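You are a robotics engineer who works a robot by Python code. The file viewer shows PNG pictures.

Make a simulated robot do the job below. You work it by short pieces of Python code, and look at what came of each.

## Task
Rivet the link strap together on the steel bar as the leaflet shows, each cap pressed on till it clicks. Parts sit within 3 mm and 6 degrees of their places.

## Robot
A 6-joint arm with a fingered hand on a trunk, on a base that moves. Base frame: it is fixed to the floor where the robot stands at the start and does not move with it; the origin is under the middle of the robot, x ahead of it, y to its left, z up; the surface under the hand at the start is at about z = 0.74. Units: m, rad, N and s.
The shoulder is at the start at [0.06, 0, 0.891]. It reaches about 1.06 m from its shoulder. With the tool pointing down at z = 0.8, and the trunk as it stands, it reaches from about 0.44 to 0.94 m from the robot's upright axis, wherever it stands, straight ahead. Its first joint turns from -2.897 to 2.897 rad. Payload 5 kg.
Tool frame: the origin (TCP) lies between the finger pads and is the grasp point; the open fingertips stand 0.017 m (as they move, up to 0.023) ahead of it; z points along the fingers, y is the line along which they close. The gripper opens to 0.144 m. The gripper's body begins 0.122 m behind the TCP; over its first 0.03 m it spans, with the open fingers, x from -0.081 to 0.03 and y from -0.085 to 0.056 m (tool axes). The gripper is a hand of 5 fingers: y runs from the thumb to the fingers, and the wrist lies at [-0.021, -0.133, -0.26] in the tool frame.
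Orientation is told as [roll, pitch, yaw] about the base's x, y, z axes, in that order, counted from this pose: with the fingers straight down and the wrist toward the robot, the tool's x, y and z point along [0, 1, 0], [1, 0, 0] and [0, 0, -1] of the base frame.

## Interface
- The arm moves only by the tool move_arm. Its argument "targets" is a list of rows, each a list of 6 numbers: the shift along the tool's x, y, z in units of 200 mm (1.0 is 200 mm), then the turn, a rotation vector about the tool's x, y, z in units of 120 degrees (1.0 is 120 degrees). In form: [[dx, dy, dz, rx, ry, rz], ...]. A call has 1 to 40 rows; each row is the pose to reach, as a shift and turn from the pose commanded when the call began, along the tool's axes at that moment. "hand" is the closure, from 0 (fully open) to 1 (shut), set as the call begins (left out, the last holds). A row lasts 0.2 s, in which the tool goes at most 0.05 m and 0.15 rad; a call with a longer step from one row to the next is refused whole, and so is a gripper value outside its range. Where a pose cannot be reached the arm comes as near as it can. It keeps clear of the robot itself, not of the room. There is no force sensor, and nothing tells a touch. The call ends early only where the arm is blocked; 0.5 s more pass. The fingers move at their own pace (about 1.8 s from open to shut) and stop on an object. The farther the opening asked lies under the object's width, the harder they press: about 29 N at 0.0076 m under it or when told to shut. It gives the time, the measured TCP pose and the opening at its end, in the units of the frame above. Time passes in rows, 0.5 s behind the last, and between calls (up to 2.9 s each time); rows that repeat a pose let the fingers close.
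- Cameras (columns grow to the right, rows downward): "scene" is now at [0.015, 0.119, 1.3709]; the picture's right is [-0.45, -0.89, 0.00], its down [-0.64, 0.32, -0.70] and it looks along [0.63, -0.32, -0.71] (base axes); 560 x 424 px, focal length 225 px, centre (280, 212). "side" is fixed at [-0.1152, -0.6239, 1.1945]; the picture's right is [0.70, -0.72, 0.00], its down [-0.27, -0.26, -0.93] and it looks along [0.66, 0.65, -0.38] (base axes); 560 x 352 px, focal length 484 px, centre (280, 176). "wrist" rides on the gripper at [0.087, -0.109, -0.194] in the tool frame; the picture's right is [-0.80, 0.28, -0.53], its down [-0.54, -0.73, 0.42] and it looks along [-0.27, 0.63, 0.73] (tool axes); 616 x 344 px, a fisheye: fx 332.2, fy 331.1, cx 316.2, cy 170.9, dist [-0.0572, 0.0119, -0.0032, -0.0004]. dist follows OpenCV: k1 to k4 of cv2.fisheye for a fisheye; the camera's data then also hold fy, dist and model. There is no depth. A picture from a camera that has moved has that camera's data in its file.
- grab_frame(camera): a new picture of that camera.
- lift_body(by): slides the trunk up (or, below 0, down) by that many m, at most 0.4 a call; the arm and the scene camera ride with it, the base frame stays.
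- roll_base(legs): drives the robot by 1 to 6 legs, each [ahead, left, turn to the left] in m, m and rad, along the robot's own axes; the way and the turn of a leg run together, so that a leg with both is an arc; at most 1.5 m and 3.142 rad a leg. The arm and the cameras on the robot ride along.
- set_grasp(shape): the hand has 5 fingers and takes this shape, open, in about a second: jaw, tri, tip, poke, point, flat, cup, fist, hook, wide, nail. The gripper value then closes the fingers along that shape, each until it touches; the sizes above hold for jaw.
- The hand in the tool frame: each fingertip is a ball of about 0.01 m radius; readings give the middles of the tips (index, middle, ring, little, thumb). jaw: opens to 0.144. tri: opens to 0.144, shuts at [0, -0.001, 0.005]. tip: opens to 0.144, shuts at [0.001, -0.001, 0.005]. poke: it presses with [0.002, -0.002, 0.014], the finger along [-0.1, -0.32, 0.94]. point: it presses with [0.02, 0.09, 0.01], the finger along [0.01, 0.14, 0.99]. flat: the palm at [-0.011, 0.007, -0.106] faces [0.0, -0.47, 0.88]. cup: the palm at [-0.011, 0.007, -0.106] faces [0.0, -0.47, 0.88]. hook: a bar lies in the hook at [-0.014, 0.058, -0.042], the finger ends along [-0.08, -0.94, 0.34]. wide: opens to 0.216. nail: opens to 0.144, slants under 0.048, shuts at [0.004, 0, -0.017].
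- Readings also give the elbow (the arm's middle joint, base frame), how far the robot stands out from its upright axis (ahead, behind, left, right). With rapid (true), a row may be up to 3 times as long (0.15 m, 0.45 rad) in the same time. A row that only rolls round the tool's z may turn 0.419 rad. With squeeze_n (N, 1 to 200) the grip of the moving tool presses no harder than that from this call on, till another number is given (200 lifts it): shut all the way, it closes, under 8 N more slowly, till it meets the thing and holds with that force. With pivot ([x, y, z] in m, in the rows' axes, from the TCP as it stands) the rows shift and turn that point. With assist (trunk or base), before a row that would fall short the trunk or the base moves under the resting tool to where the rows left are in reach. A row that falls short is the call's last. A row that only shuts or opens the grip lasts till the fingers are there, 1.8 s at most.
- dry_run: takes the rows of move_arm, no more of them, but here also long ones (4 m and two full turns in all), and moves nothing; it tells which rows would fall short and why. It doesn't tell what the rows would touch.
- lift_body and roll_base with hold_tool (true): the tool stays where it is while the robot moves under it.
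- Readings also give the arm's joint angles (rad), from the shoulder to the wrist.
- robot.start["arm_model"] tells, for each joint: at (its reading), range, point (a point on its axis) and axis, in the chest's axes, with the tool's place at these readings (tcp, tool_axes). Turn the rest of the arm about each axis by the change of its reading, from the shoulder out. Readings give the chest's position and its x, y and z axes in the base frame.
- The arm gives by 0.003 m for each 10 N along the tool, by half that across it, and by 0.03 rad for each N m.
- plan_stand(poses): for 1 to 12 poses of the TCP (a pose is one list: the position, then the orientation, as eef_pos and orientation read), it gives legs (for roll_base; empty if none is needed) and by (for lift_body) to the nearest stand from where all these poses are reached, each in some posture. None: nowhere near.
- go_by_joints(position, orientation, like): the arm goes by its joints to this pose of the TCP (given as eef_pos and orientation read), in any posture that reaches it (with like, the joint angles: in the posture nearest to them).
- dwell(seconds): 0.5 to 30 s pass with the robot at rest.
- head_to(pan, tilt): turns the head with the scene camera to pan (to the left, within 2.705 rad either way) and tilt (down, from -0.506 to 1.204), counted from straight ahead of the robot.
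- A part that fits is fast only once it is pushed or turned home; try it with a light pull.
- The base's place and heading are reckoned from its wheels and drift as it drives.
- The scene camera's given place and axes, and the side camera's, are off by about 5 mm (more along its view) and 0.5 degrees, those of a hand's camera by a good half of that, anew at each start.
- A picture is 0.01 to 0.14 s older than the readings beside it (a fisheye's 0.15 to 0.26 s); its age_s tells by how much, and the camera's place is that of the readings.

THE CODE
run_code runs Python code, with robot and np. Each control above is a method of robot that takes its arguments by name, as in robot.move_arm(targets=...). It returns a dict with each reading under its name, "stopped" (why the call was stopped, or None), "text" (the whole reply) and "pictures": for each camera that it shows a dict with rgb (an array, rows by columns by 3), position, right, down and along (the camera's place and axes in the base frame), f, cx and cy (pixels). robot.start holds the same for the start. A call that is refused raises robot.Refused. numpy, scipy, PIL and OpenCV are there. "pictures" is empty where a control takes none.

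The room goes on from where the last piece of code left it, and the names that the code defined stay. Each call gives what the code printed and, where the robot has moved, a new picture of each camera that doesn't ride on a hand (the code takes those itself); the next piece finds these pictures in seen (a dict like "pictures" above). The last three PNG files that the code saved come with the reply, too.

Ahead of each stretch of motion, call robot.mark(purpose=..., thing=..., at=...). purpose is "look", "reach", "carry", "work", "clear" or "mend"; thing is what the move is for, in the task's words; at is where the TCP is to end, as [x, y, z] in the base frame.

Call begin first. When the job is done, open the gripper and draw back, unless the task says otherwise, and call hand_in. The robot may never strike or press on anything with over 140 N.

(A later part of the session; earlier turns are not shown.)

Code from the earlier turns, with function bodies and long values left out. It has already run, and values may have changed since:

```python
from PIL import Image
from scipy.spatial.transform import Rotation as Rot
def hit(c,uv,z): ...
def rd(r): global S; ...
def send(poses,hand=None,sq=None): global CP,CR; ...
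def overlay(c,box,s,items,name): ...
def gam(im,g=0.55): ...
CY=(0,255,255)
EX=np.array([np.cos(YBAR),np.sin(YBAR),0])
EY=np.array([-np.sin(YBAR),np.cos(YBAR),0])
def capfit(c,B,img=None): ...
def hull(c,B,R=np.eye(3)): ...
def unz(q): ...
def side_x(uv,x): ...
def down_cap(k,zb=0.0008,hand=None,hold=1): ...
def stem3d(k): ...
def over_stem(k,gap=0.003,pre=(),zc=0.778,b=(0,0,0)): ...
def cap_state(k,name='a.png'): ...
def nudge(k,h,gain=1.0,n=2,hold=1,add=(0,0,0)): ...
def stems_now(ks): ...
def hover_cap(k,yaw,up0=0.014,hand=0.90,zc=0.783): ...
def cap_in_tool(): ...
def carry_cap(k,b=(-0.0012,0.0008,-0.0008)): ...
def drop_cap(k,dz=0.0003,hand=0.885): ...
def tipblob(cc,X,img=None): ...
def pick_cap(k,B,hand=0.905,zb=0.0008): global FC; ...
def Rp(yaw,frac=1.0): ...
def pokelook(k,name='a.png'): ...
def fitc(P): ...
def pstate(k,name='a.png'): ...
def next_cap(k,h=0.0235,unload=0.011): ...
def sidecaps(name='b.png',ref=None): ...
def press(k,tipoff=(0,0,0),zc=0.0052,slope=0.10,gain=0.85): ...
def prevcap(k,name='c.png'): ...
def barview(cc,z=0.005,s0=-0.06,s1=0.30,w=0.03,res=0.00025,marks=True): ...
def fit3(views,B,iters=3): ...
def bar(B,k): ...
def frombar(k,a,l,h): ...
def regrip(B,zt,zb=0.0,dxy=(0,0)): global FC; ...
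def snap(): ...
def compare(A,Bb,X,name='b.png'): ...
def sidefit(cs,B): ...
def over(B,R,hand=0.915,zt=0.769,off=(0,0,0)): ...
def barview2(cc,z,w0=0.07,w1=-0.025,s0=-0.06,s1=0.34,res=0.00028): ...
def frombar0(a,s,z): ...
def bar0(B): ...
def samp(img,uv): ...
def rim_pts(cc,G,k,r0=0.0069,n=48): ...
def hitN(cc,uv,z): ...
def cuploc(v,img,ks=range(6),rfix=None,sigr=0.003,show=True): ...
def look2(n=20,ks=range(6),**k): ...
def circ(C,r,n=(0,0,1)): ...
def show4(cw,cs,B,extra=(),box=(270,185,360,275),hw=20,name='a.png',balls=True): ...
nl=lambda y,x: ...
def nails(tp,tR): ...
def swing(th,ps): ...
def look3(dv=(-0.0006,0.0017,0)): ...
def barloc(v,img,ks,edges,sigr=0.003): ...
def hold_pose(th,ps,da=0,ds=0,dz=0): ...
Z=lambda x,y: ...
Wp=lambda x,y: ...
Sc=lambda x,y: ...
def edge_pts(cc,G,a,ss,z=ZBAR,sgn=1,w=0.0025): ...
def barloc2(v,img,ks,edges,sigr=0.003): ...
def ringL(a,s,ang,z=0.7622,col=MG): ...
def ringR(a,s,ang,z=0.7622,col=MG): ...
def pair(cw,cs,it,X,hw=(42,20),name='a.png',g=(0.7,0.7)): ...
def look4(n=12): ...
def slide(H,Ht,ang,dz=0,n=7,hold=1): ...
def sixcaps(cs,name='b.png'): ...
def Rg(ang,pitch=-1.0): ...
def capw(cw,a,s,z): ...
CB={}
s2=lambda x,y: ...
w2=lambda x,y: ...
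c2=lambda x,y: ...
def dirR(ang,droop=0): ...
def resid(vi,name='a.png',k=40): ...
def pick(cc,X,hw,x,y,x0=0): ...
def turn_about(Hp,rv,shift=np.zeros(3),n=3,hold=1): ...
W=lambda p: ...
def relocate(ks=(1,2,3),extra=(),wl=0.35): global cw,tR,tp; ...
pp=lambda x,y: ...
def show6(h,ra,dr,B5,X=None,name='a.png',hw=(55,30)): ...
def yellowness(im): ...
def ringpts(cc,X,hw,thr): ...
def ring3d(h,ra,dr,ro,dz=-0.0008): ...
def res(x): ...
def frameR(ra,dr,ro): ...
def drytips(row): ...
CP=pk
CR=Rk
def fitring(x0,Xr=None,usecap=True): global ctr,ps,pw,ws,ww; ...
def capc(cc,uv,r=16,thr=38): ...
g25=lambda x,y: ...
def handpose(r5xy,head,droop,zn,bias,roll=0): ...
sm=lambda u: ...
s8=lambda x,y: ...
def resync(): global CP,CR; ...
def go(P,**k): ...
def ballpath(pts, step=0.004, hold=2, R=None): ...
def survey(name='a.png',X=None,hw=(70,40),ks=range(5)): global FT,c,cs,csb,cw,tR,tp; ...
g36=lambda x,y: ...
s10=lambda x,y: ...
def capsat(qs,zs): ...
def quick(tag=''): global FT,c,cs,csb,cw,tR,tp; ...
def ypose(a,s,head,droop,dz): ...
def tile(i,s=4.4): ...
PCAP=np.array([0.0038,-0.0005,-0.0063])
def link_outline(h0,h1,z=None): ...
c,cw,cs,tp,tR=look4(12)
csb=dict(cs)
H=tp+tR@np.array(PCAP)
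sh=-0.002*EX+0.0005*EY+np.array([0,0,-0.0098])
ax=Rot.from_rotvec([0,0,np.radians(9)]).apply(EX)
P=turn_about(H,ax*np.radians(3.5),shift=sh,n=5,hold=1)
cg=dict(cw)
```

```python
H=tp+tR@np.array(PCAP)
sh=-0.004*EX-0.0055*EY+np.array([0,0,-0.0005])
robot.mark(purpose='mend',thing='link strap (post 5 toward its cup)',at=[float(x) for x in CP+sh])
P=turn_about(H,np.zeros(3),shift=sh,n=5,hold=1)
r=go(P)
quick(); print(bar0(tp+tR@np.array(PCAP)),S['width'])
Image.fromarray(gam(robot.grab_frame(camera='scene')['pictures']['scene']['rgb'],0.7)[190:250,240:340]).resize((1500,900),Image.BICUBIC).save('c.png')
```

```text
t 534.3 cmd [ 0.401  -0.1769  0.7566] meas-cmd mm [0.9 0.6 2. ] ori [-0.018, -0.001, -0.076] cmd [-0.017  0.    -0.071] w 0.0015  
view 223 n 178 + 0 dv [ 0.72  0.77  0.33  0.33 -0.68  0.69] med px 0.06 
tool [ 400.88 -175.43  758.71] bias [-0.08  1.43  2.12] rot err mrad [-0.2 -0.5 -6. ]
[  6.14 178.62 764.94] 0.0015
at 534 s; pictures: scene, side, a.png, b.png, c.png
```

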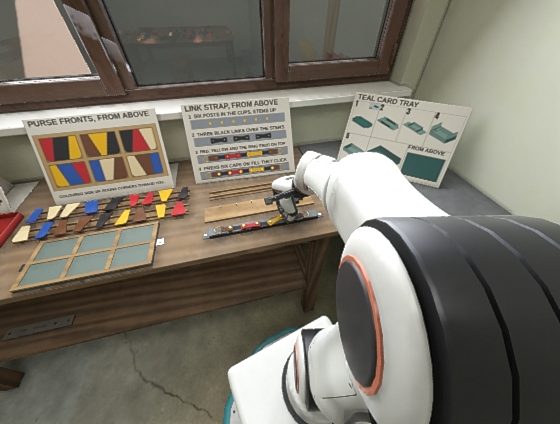

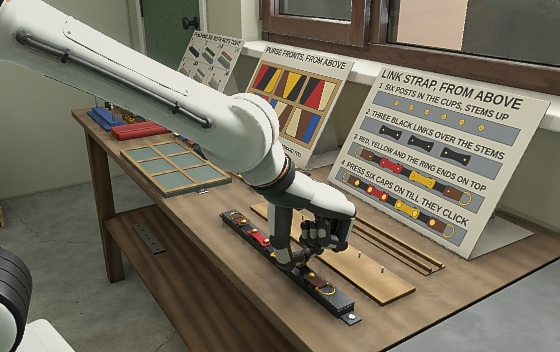

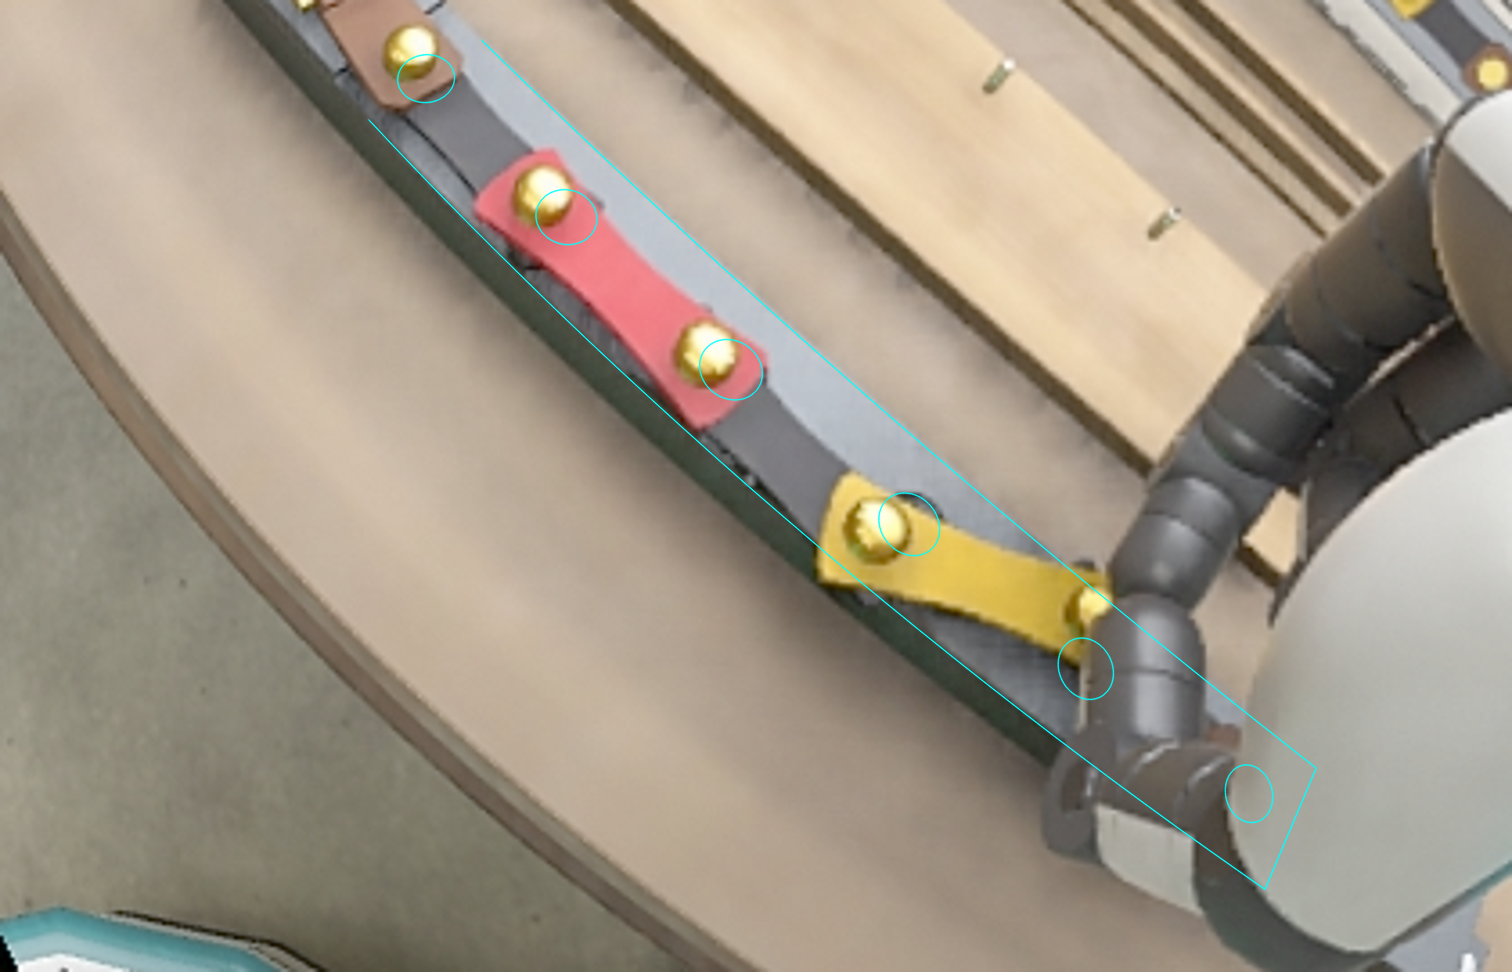

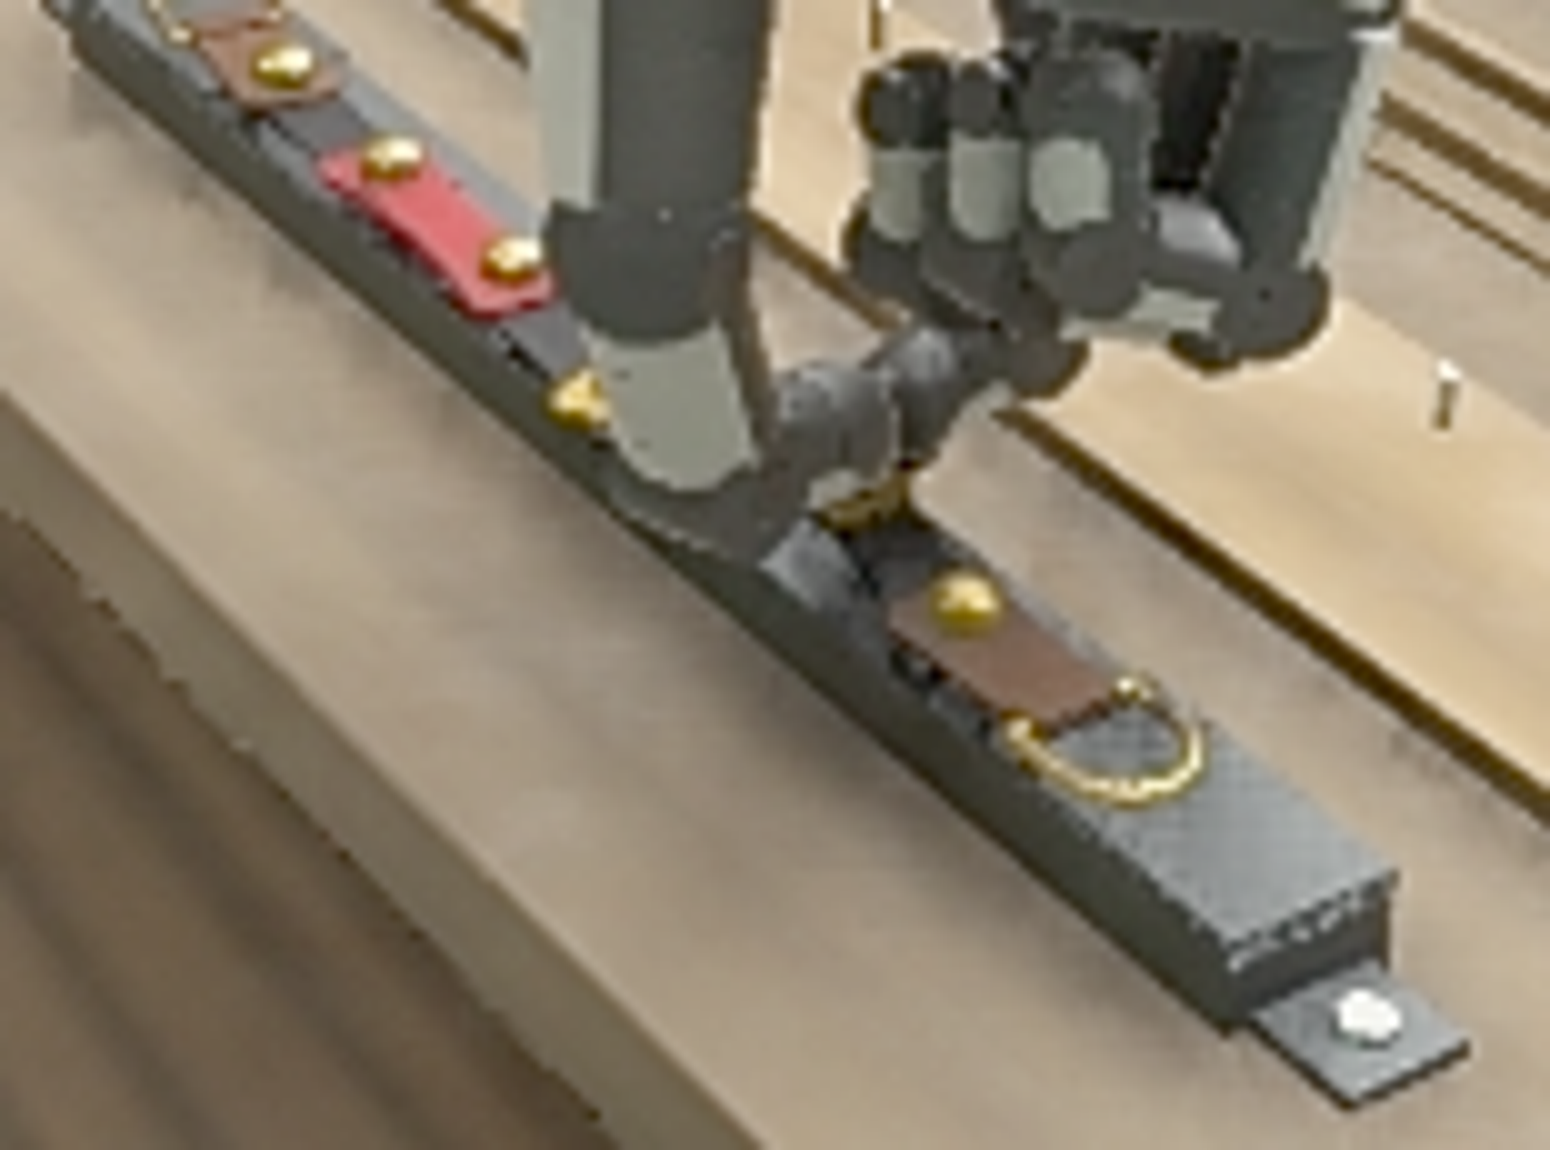

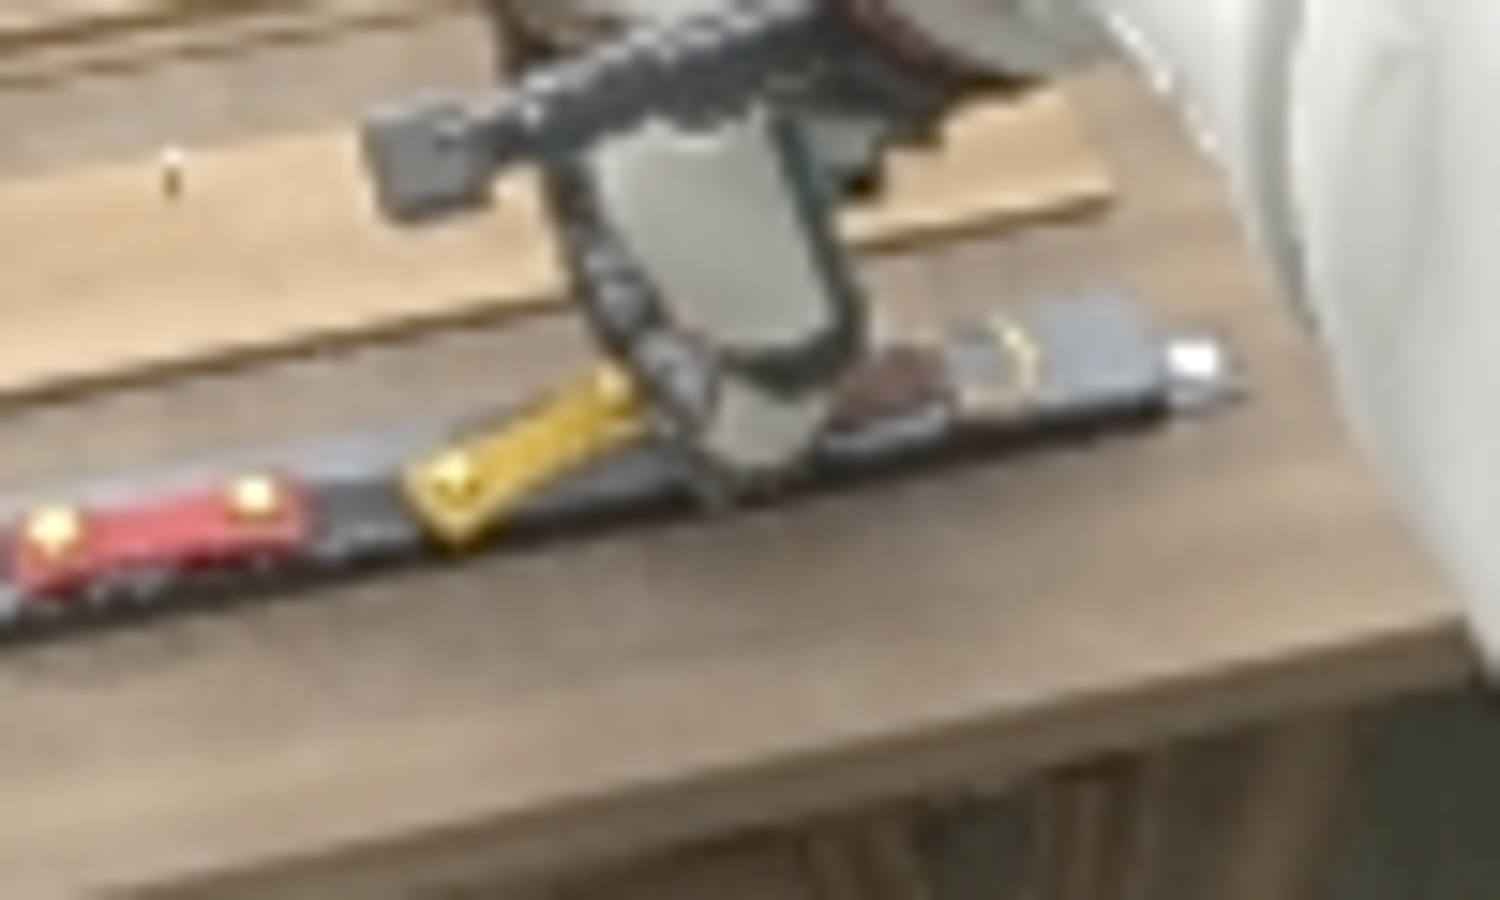

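```python
capsat([(411,50),(542,196),(706,353),(877,528)],[0.7627]*4)
B=hit(cw,g36(1093,608),0.7647)-[0,0,0.002]
for i in range(3): B,n,e=capfit(cw,B)
print('cap5',bar0(B),n,e,'in tool',np.round(tR.T@(B-tp)*1000,1),'d45',np.linalg.norm((B-CB[3])[:2]))
print('cap6',bar0(hit(csb,s10(967,604),0.766)))
b5=bar0(B); da=0.5-b5[0]; ds=180.0-(b5[1]+0.7); print(da,ds)
if abs(da)<7.5 and abs(ds)<9:
    sh=(da*EX-ds*EY)*1e-3+np.array([0,0,0.0003])
    robot.mark(purpose='mend',thing='link strap (post 5 into its cup)',at=[float(x) for x in CP+sh])
    r=go(turn_about(tp+tR@np.array(PCAP),np.zeros(3),shift=sh,n=6,hold=2))
    quick(); print(bar0(tp+tR@np.array(PCAP)),S['width'])
    Image.fromarray(gam(robot.grab_frame(camera='scene')['pictures']['scene']['rgb'],0.7)[190:250,240:340]).resize((1500,900),Image.BICUBIC).save('c.png')
```

```text
1 [ -3.72  -2.46 762.7 ] 40 0.26
2 [ -5.64  41.39 762.7 ] 40 0.37
3 [ -6.49  85.51 762.7 ] 40 0.35
4 [-10.31 129.93 762.7 ] 40 0.41
cap5 [  5.12 173.26 762.7 ] 21 0.46 in tool [ 9.3 -0.7 -4.2] d45 0.045995589639681485
cap6 [ -3.33 218.04 766.  ]
-4.62 6.0400000000000205
t 536.0 cmd [ 0.3951 -0.1817  0.7569] meas-cmd mm [-0.7  0.7  1.1] ori [-0.018, -0.001, -0.076] cmd [-0.017  0.    -0.071] w 0.0015  
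view 224 n 172 + 0 dv [-0.3   0.22 -0.3   0.14 -0.54 -0.2 ] med px 0.07 
tool [ 393.65 -180.83  758.55] bias [-1.45  0.88  1.65] rot err mrad [-0.2  1.  -6.4]
[  0.32 185.5  764.78] 0.0015
at 536 s; pictures: scene, side, a.png, b.png, c.png
```

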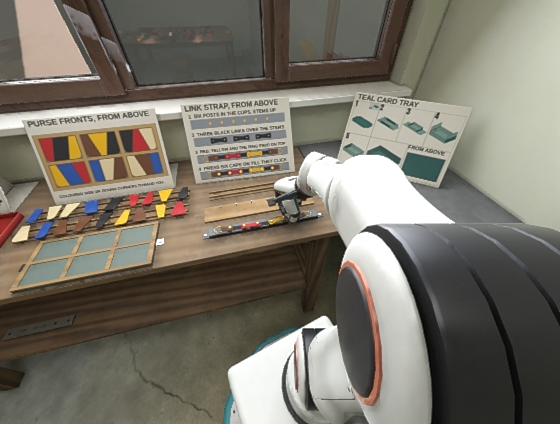

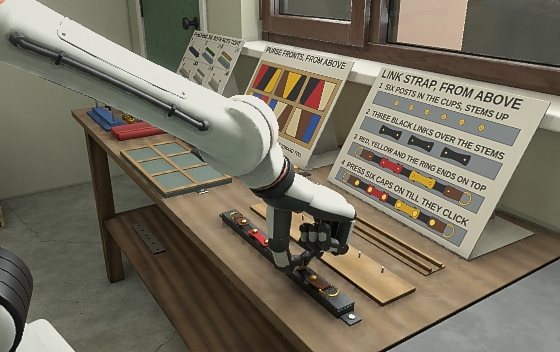

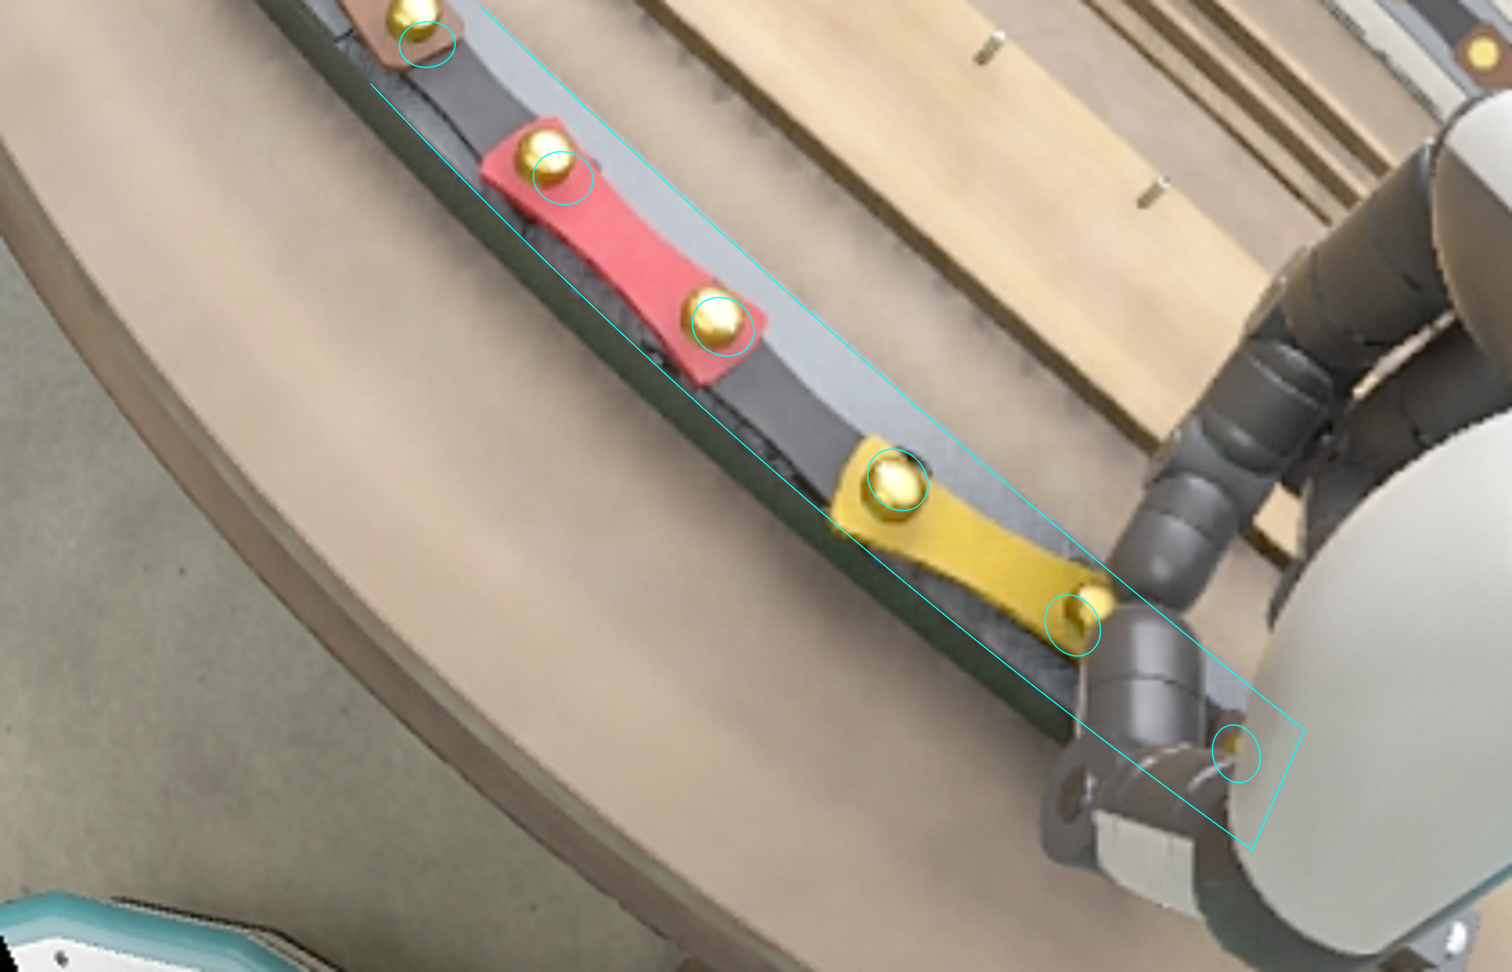

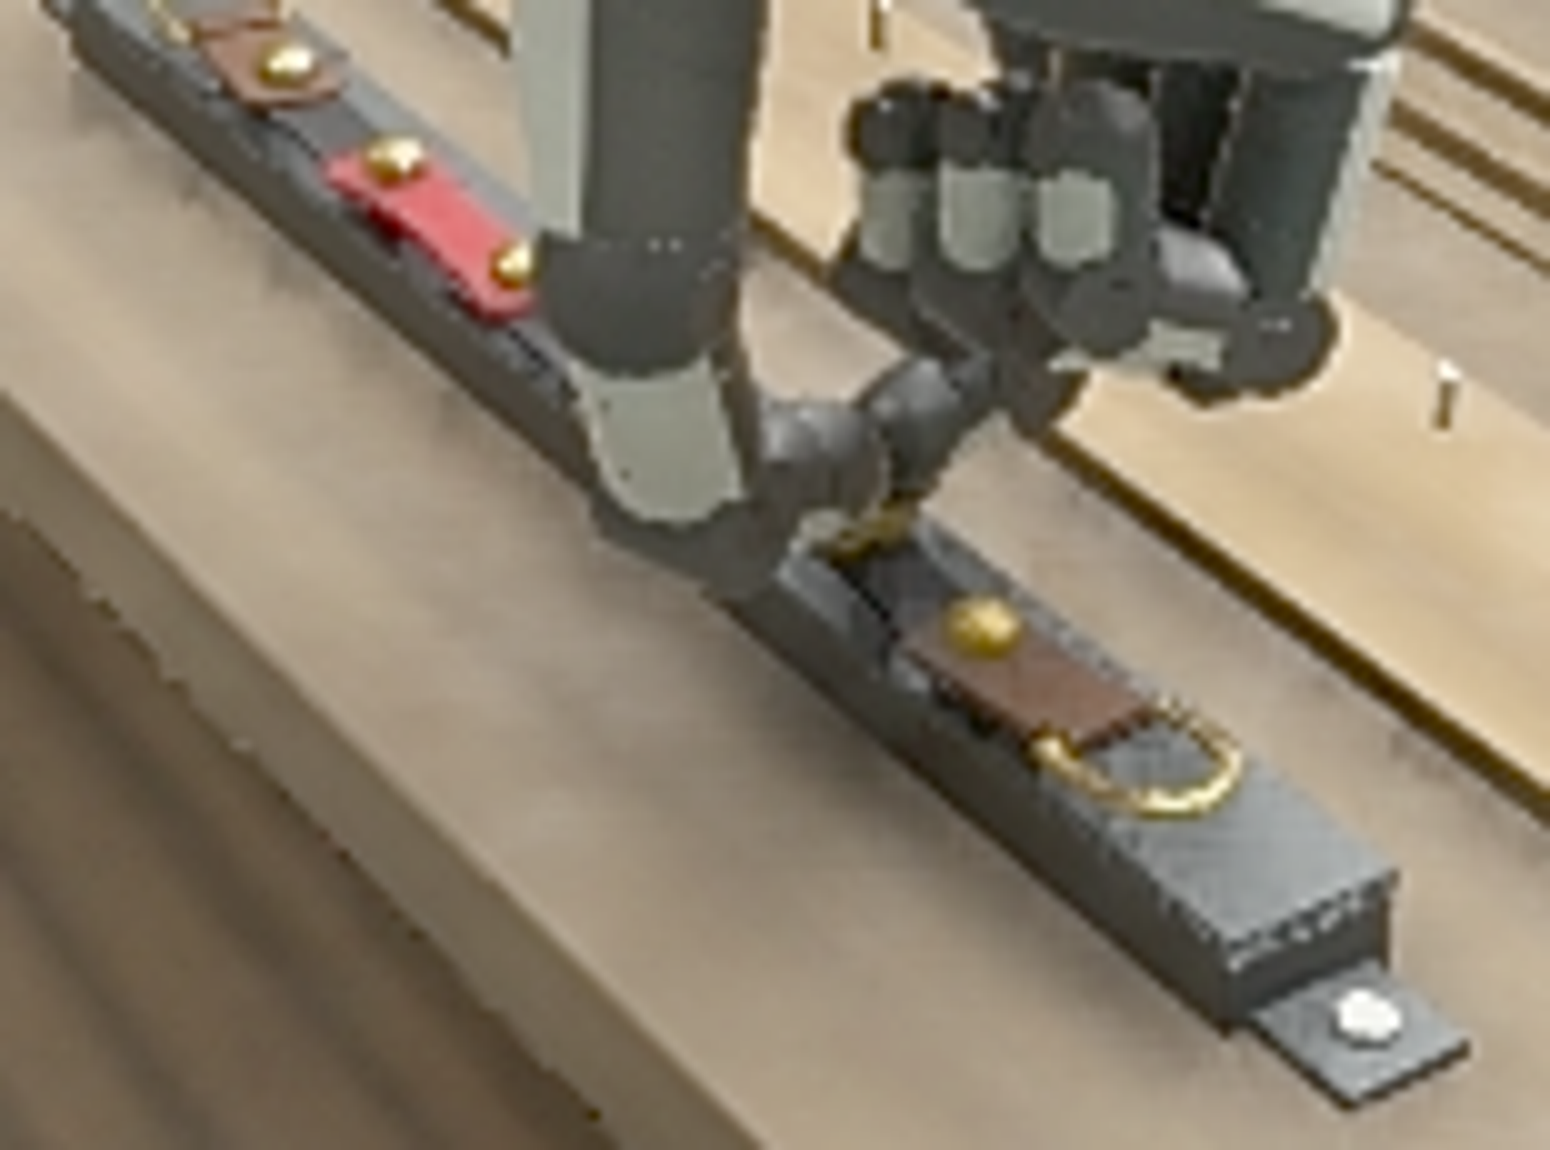

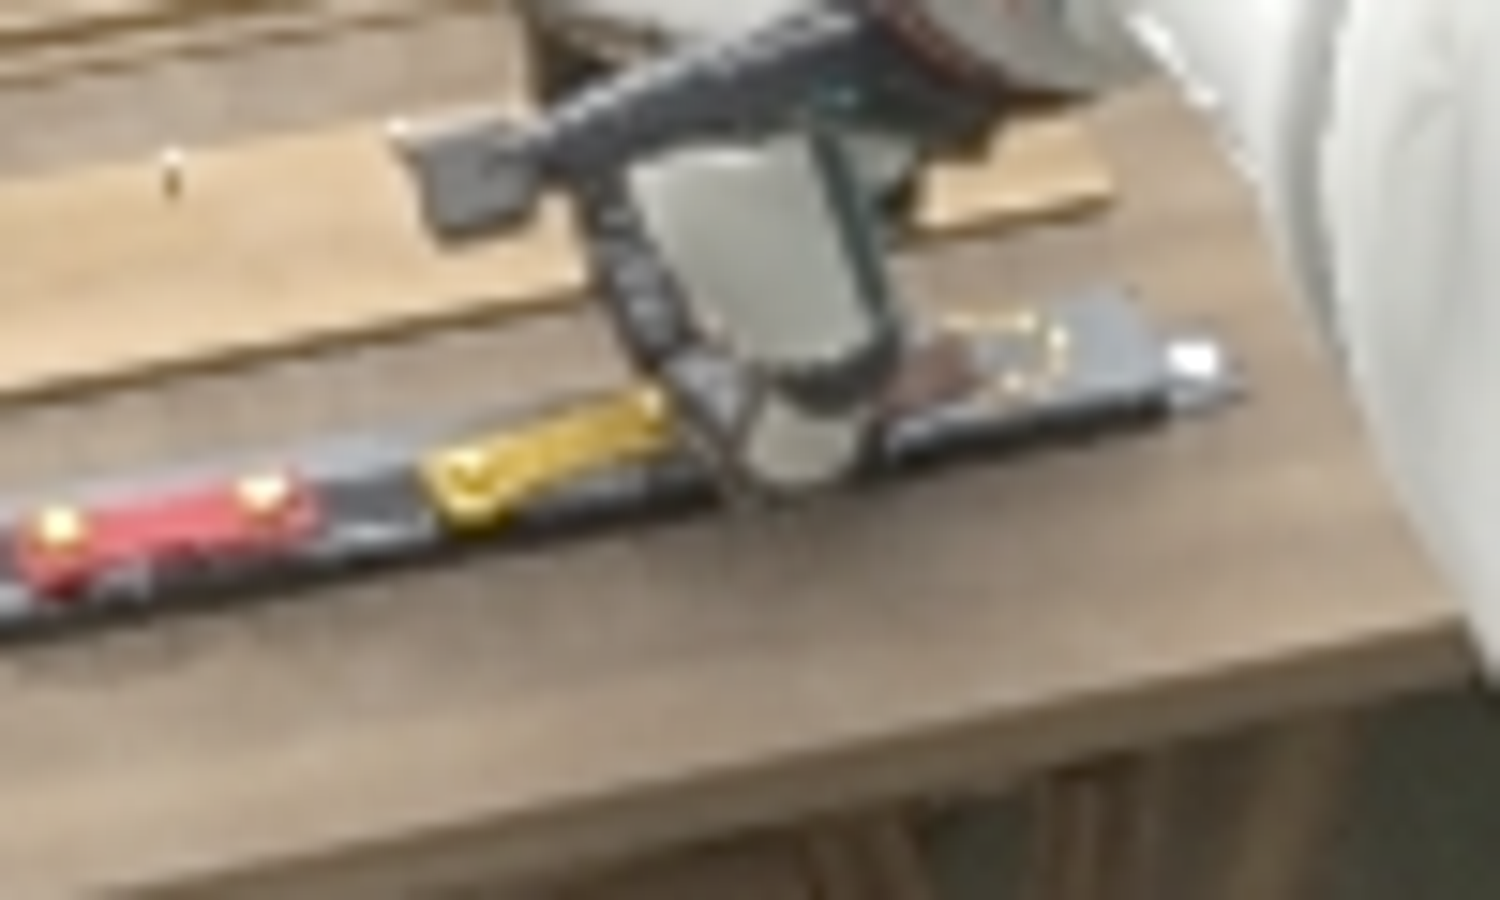

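```python
survey()
capsat([(414,16),(546,156),(714,316),(895,487)],[0.7627]*4)
for z in (0.7609,0.7627,0.7645):
    B=hit(cw,g36(1090,606),z+0.002)-[0,0,0.002]
    for i in range(3): B,n,e=capfit(cw,B)
    print('cap5',bar0(B),n,e,'in tool',np.round(tR.T@(B-tp)*1000,1),'d45',np.linalg.norm((B-CB[3])[:2]))
for z in (0.7627,0.7645,0.7665): print('cap6',bar0(hit(csb,s10(982,626),z+0.0015)))
print(S['fingertips'][0],S['fingertips'][4],S['width'])
cg=dict(cw); cg['rgb']=gam(cw['rgb'],0.6); overlay(cg,(230,170,360,280),11,[(circ(frombar(k,0,0,5.0),0.0055),CY) for k in (3,4,5)],'c.png')
```

```text
view 225 n 171 + 0 dv [-0.31  0.23 -0.23  0.08 -0.38 -0.18] med px 0.06 
tool [ 393.61 -180.83  758.61] bias [-1.49  0.88  1.71] rot err mrad [-0.3  1.1 -6.4]
[ 0.0053  0.01   -0.0163] ball [ 10.42 182.27 774.8 ]
1 [ -3.3   -2.81 762.7 ] 40 0.26
2 [ -4.81  42.33 762.7 ] 37 0.26
3 [ -5.11  88.4  762.7 ] 37 0.27
4 [ -7.16 134.57 762.7 ] 38 0.31
cap5 [  2.3 179.9 760.9] 15 0.49 in tool [ 9.1  2.3 -2.5] d45 0.046307472703747354
cap5 [  2.15 175.85 762.7 ] 20 0.34 in tool [13.1  2.8 -4.3] d45 0.042319130938805356
cap5 [  1.53 174.91 764.5 ] 28 0.32 in tool [14.1  2.3 -6.1] d45 0.04127100329208762
cap6 [ -3.31 222.04 764.2 ]
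cap6 [ -4.94 224.15 766.  ]
cap6 [ -6.75 226.51 768.  ]
[0.0053, 0.01, -0.0163] [0.0026, -0.0109, -0.0186] 0.0015
at 536 s; pictures: a.png, b.png, c.png
```

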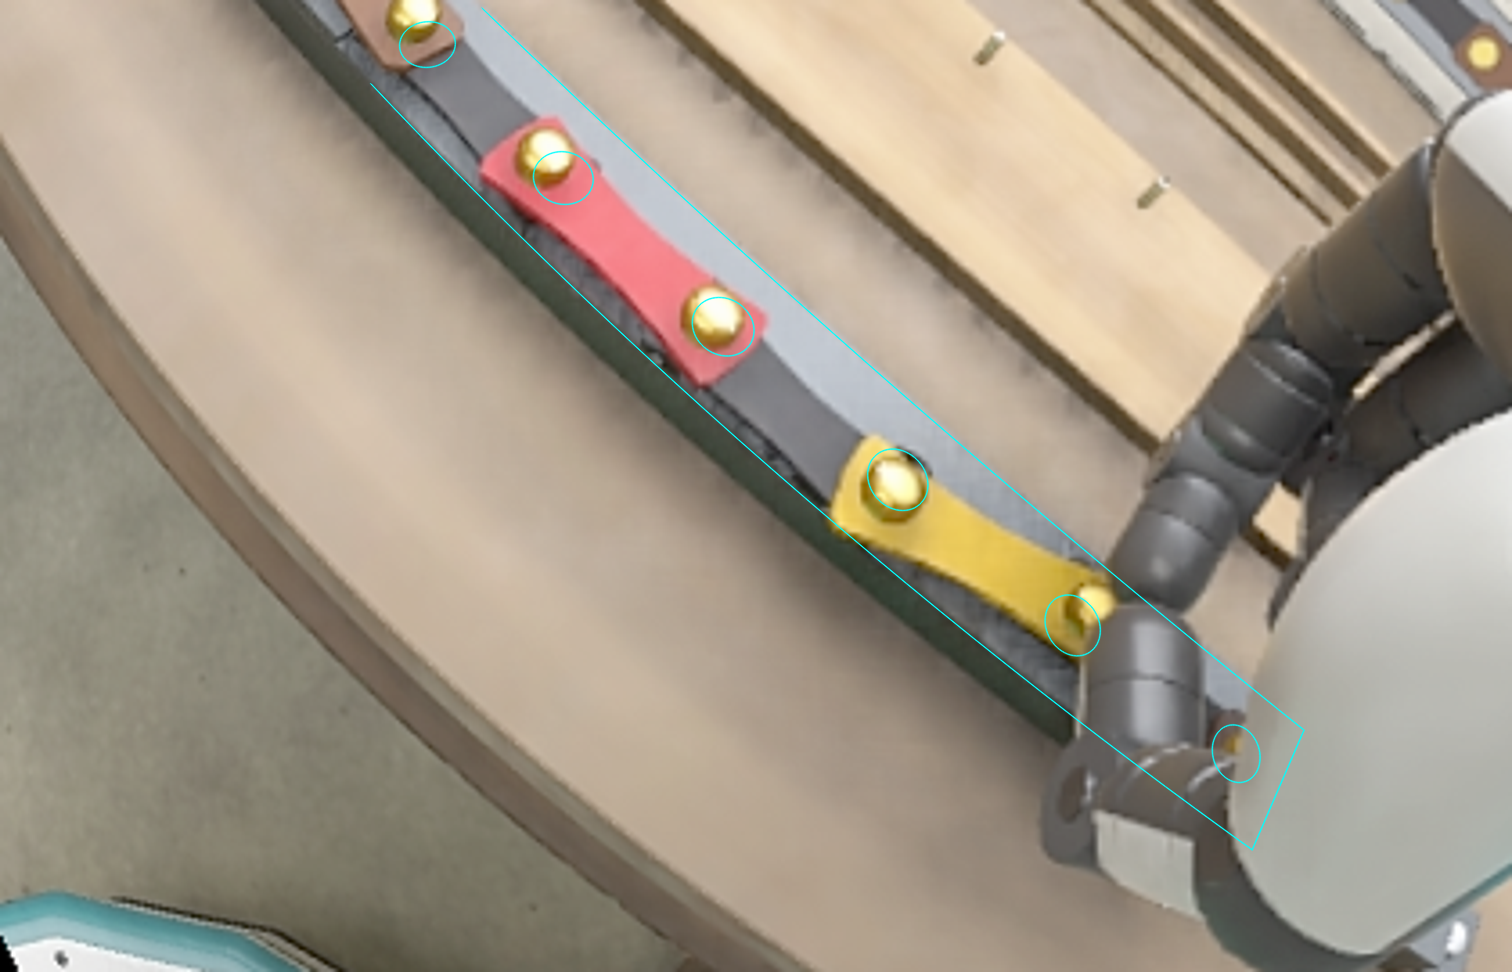

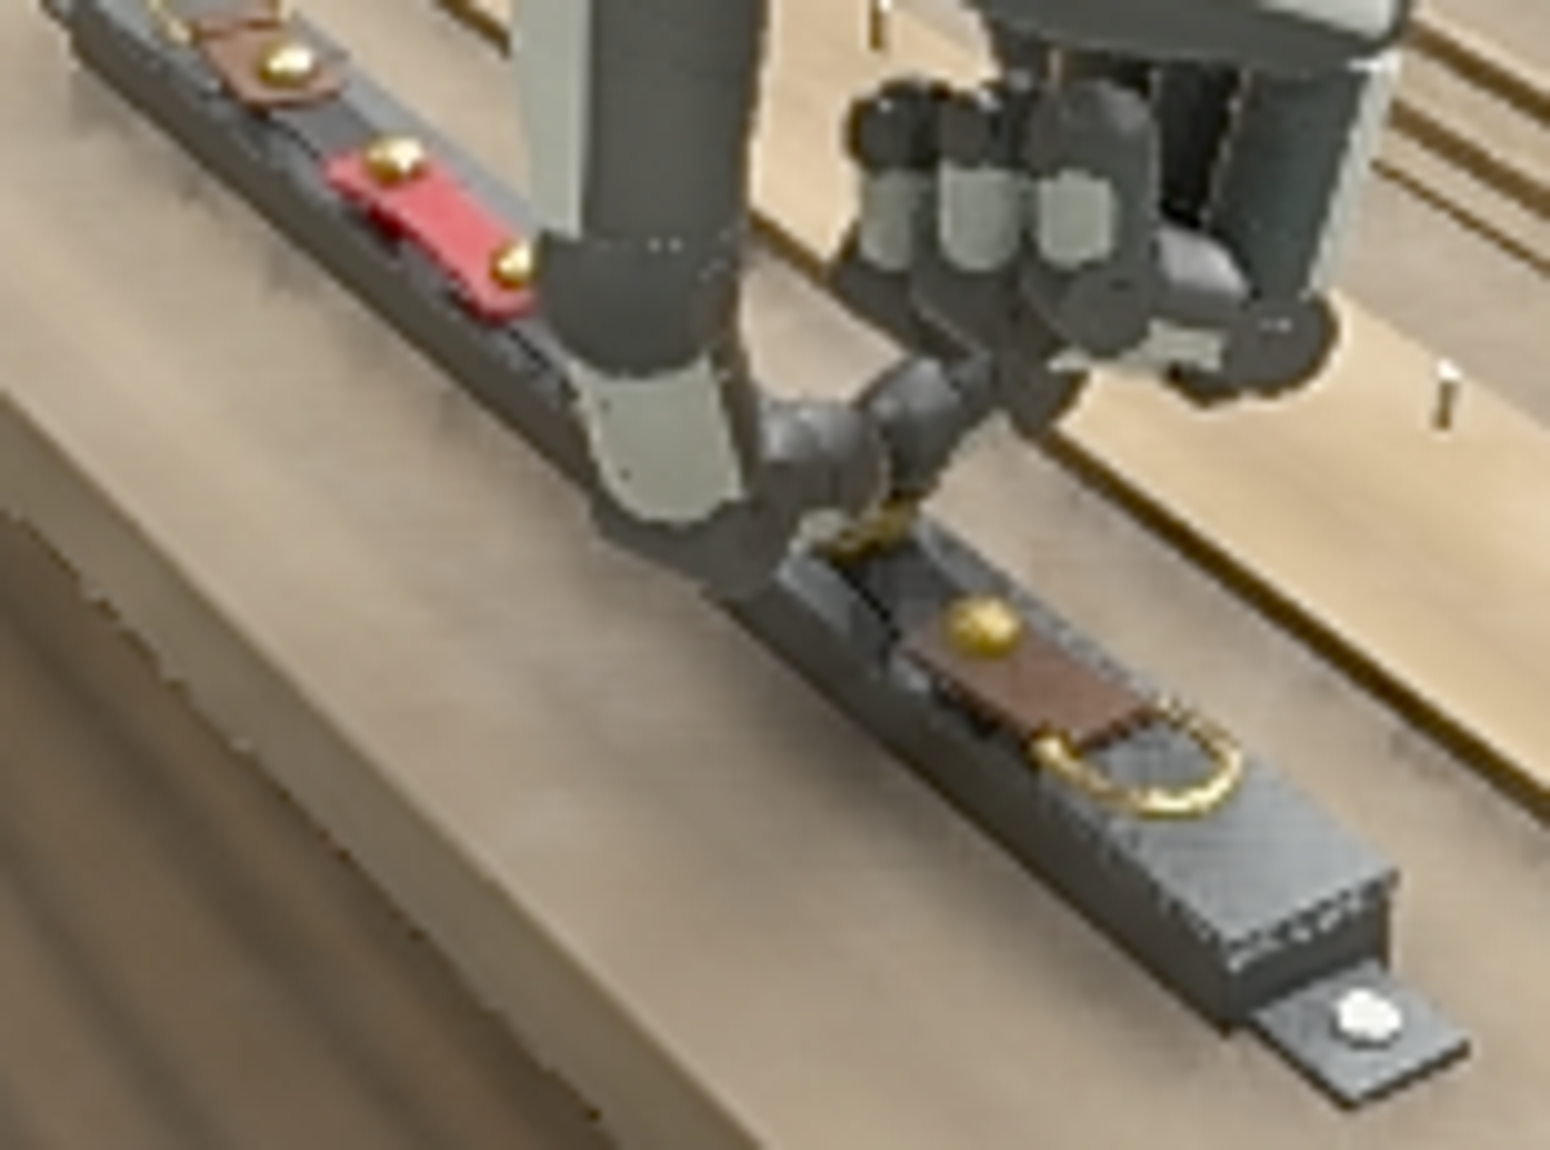

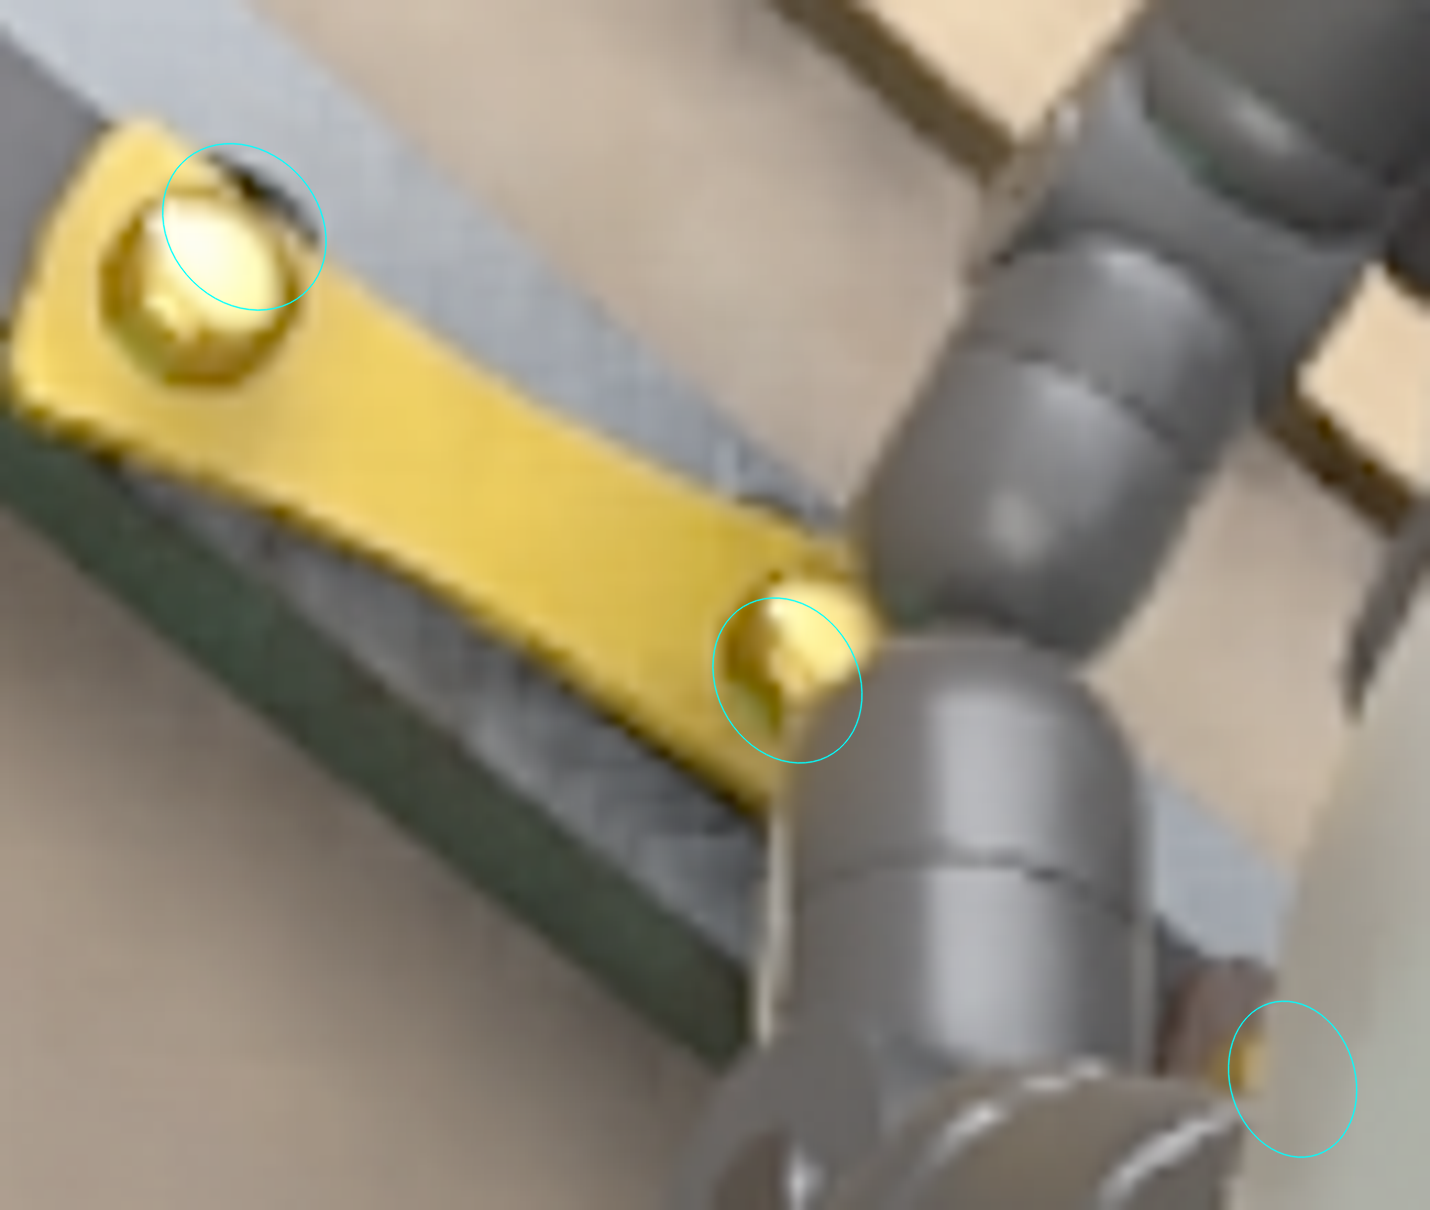

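```python
robot.mark(purpose='clear',thing='cap 5',at=[float(x) for x in CP])
r=send([(CP,CR)],hand=0.915,sq=5)
survey()
print(S['fingertips'][0],S['fingertips'][4],S['width'])
cg=dict(cw); cg['rgb']=gam(cw['rgb'],0.6); overlay(cg,(230,170,360,280),11,[(circ(frombar(k,0,0,5.0),0.0055),CY) for k in (3,4,5)],'c.png')
```

```text
t 537.3 cmd [ 0.3951 -0.1817  0.7569] meas-cmd mm [-3.7  1.1  1.5] ori [-0.015, -0.001, -0.076] cmd [-0.017  0.    -0.071] w 0.0137  
view 226 n 168 + 0 dv [-0.59  0.31 -0.55 -0.5  -0.1  -0.11] med px 0.06 
tool [ 391.4  -180.16  758.23] bias [-3.69  1.55  1.34] rot err mrad [ 2.2  1.2 -3.4]
[ 0.0051  0.0168 -0.017 ] ball [ 14.86 181.28 775.13]
[0.0051, 0.0168, -0.017] [0.0026, -0.0181, -0.018] 0.0137
at 539 s; pictures: scene, side, a.png, b.png, c.png
```

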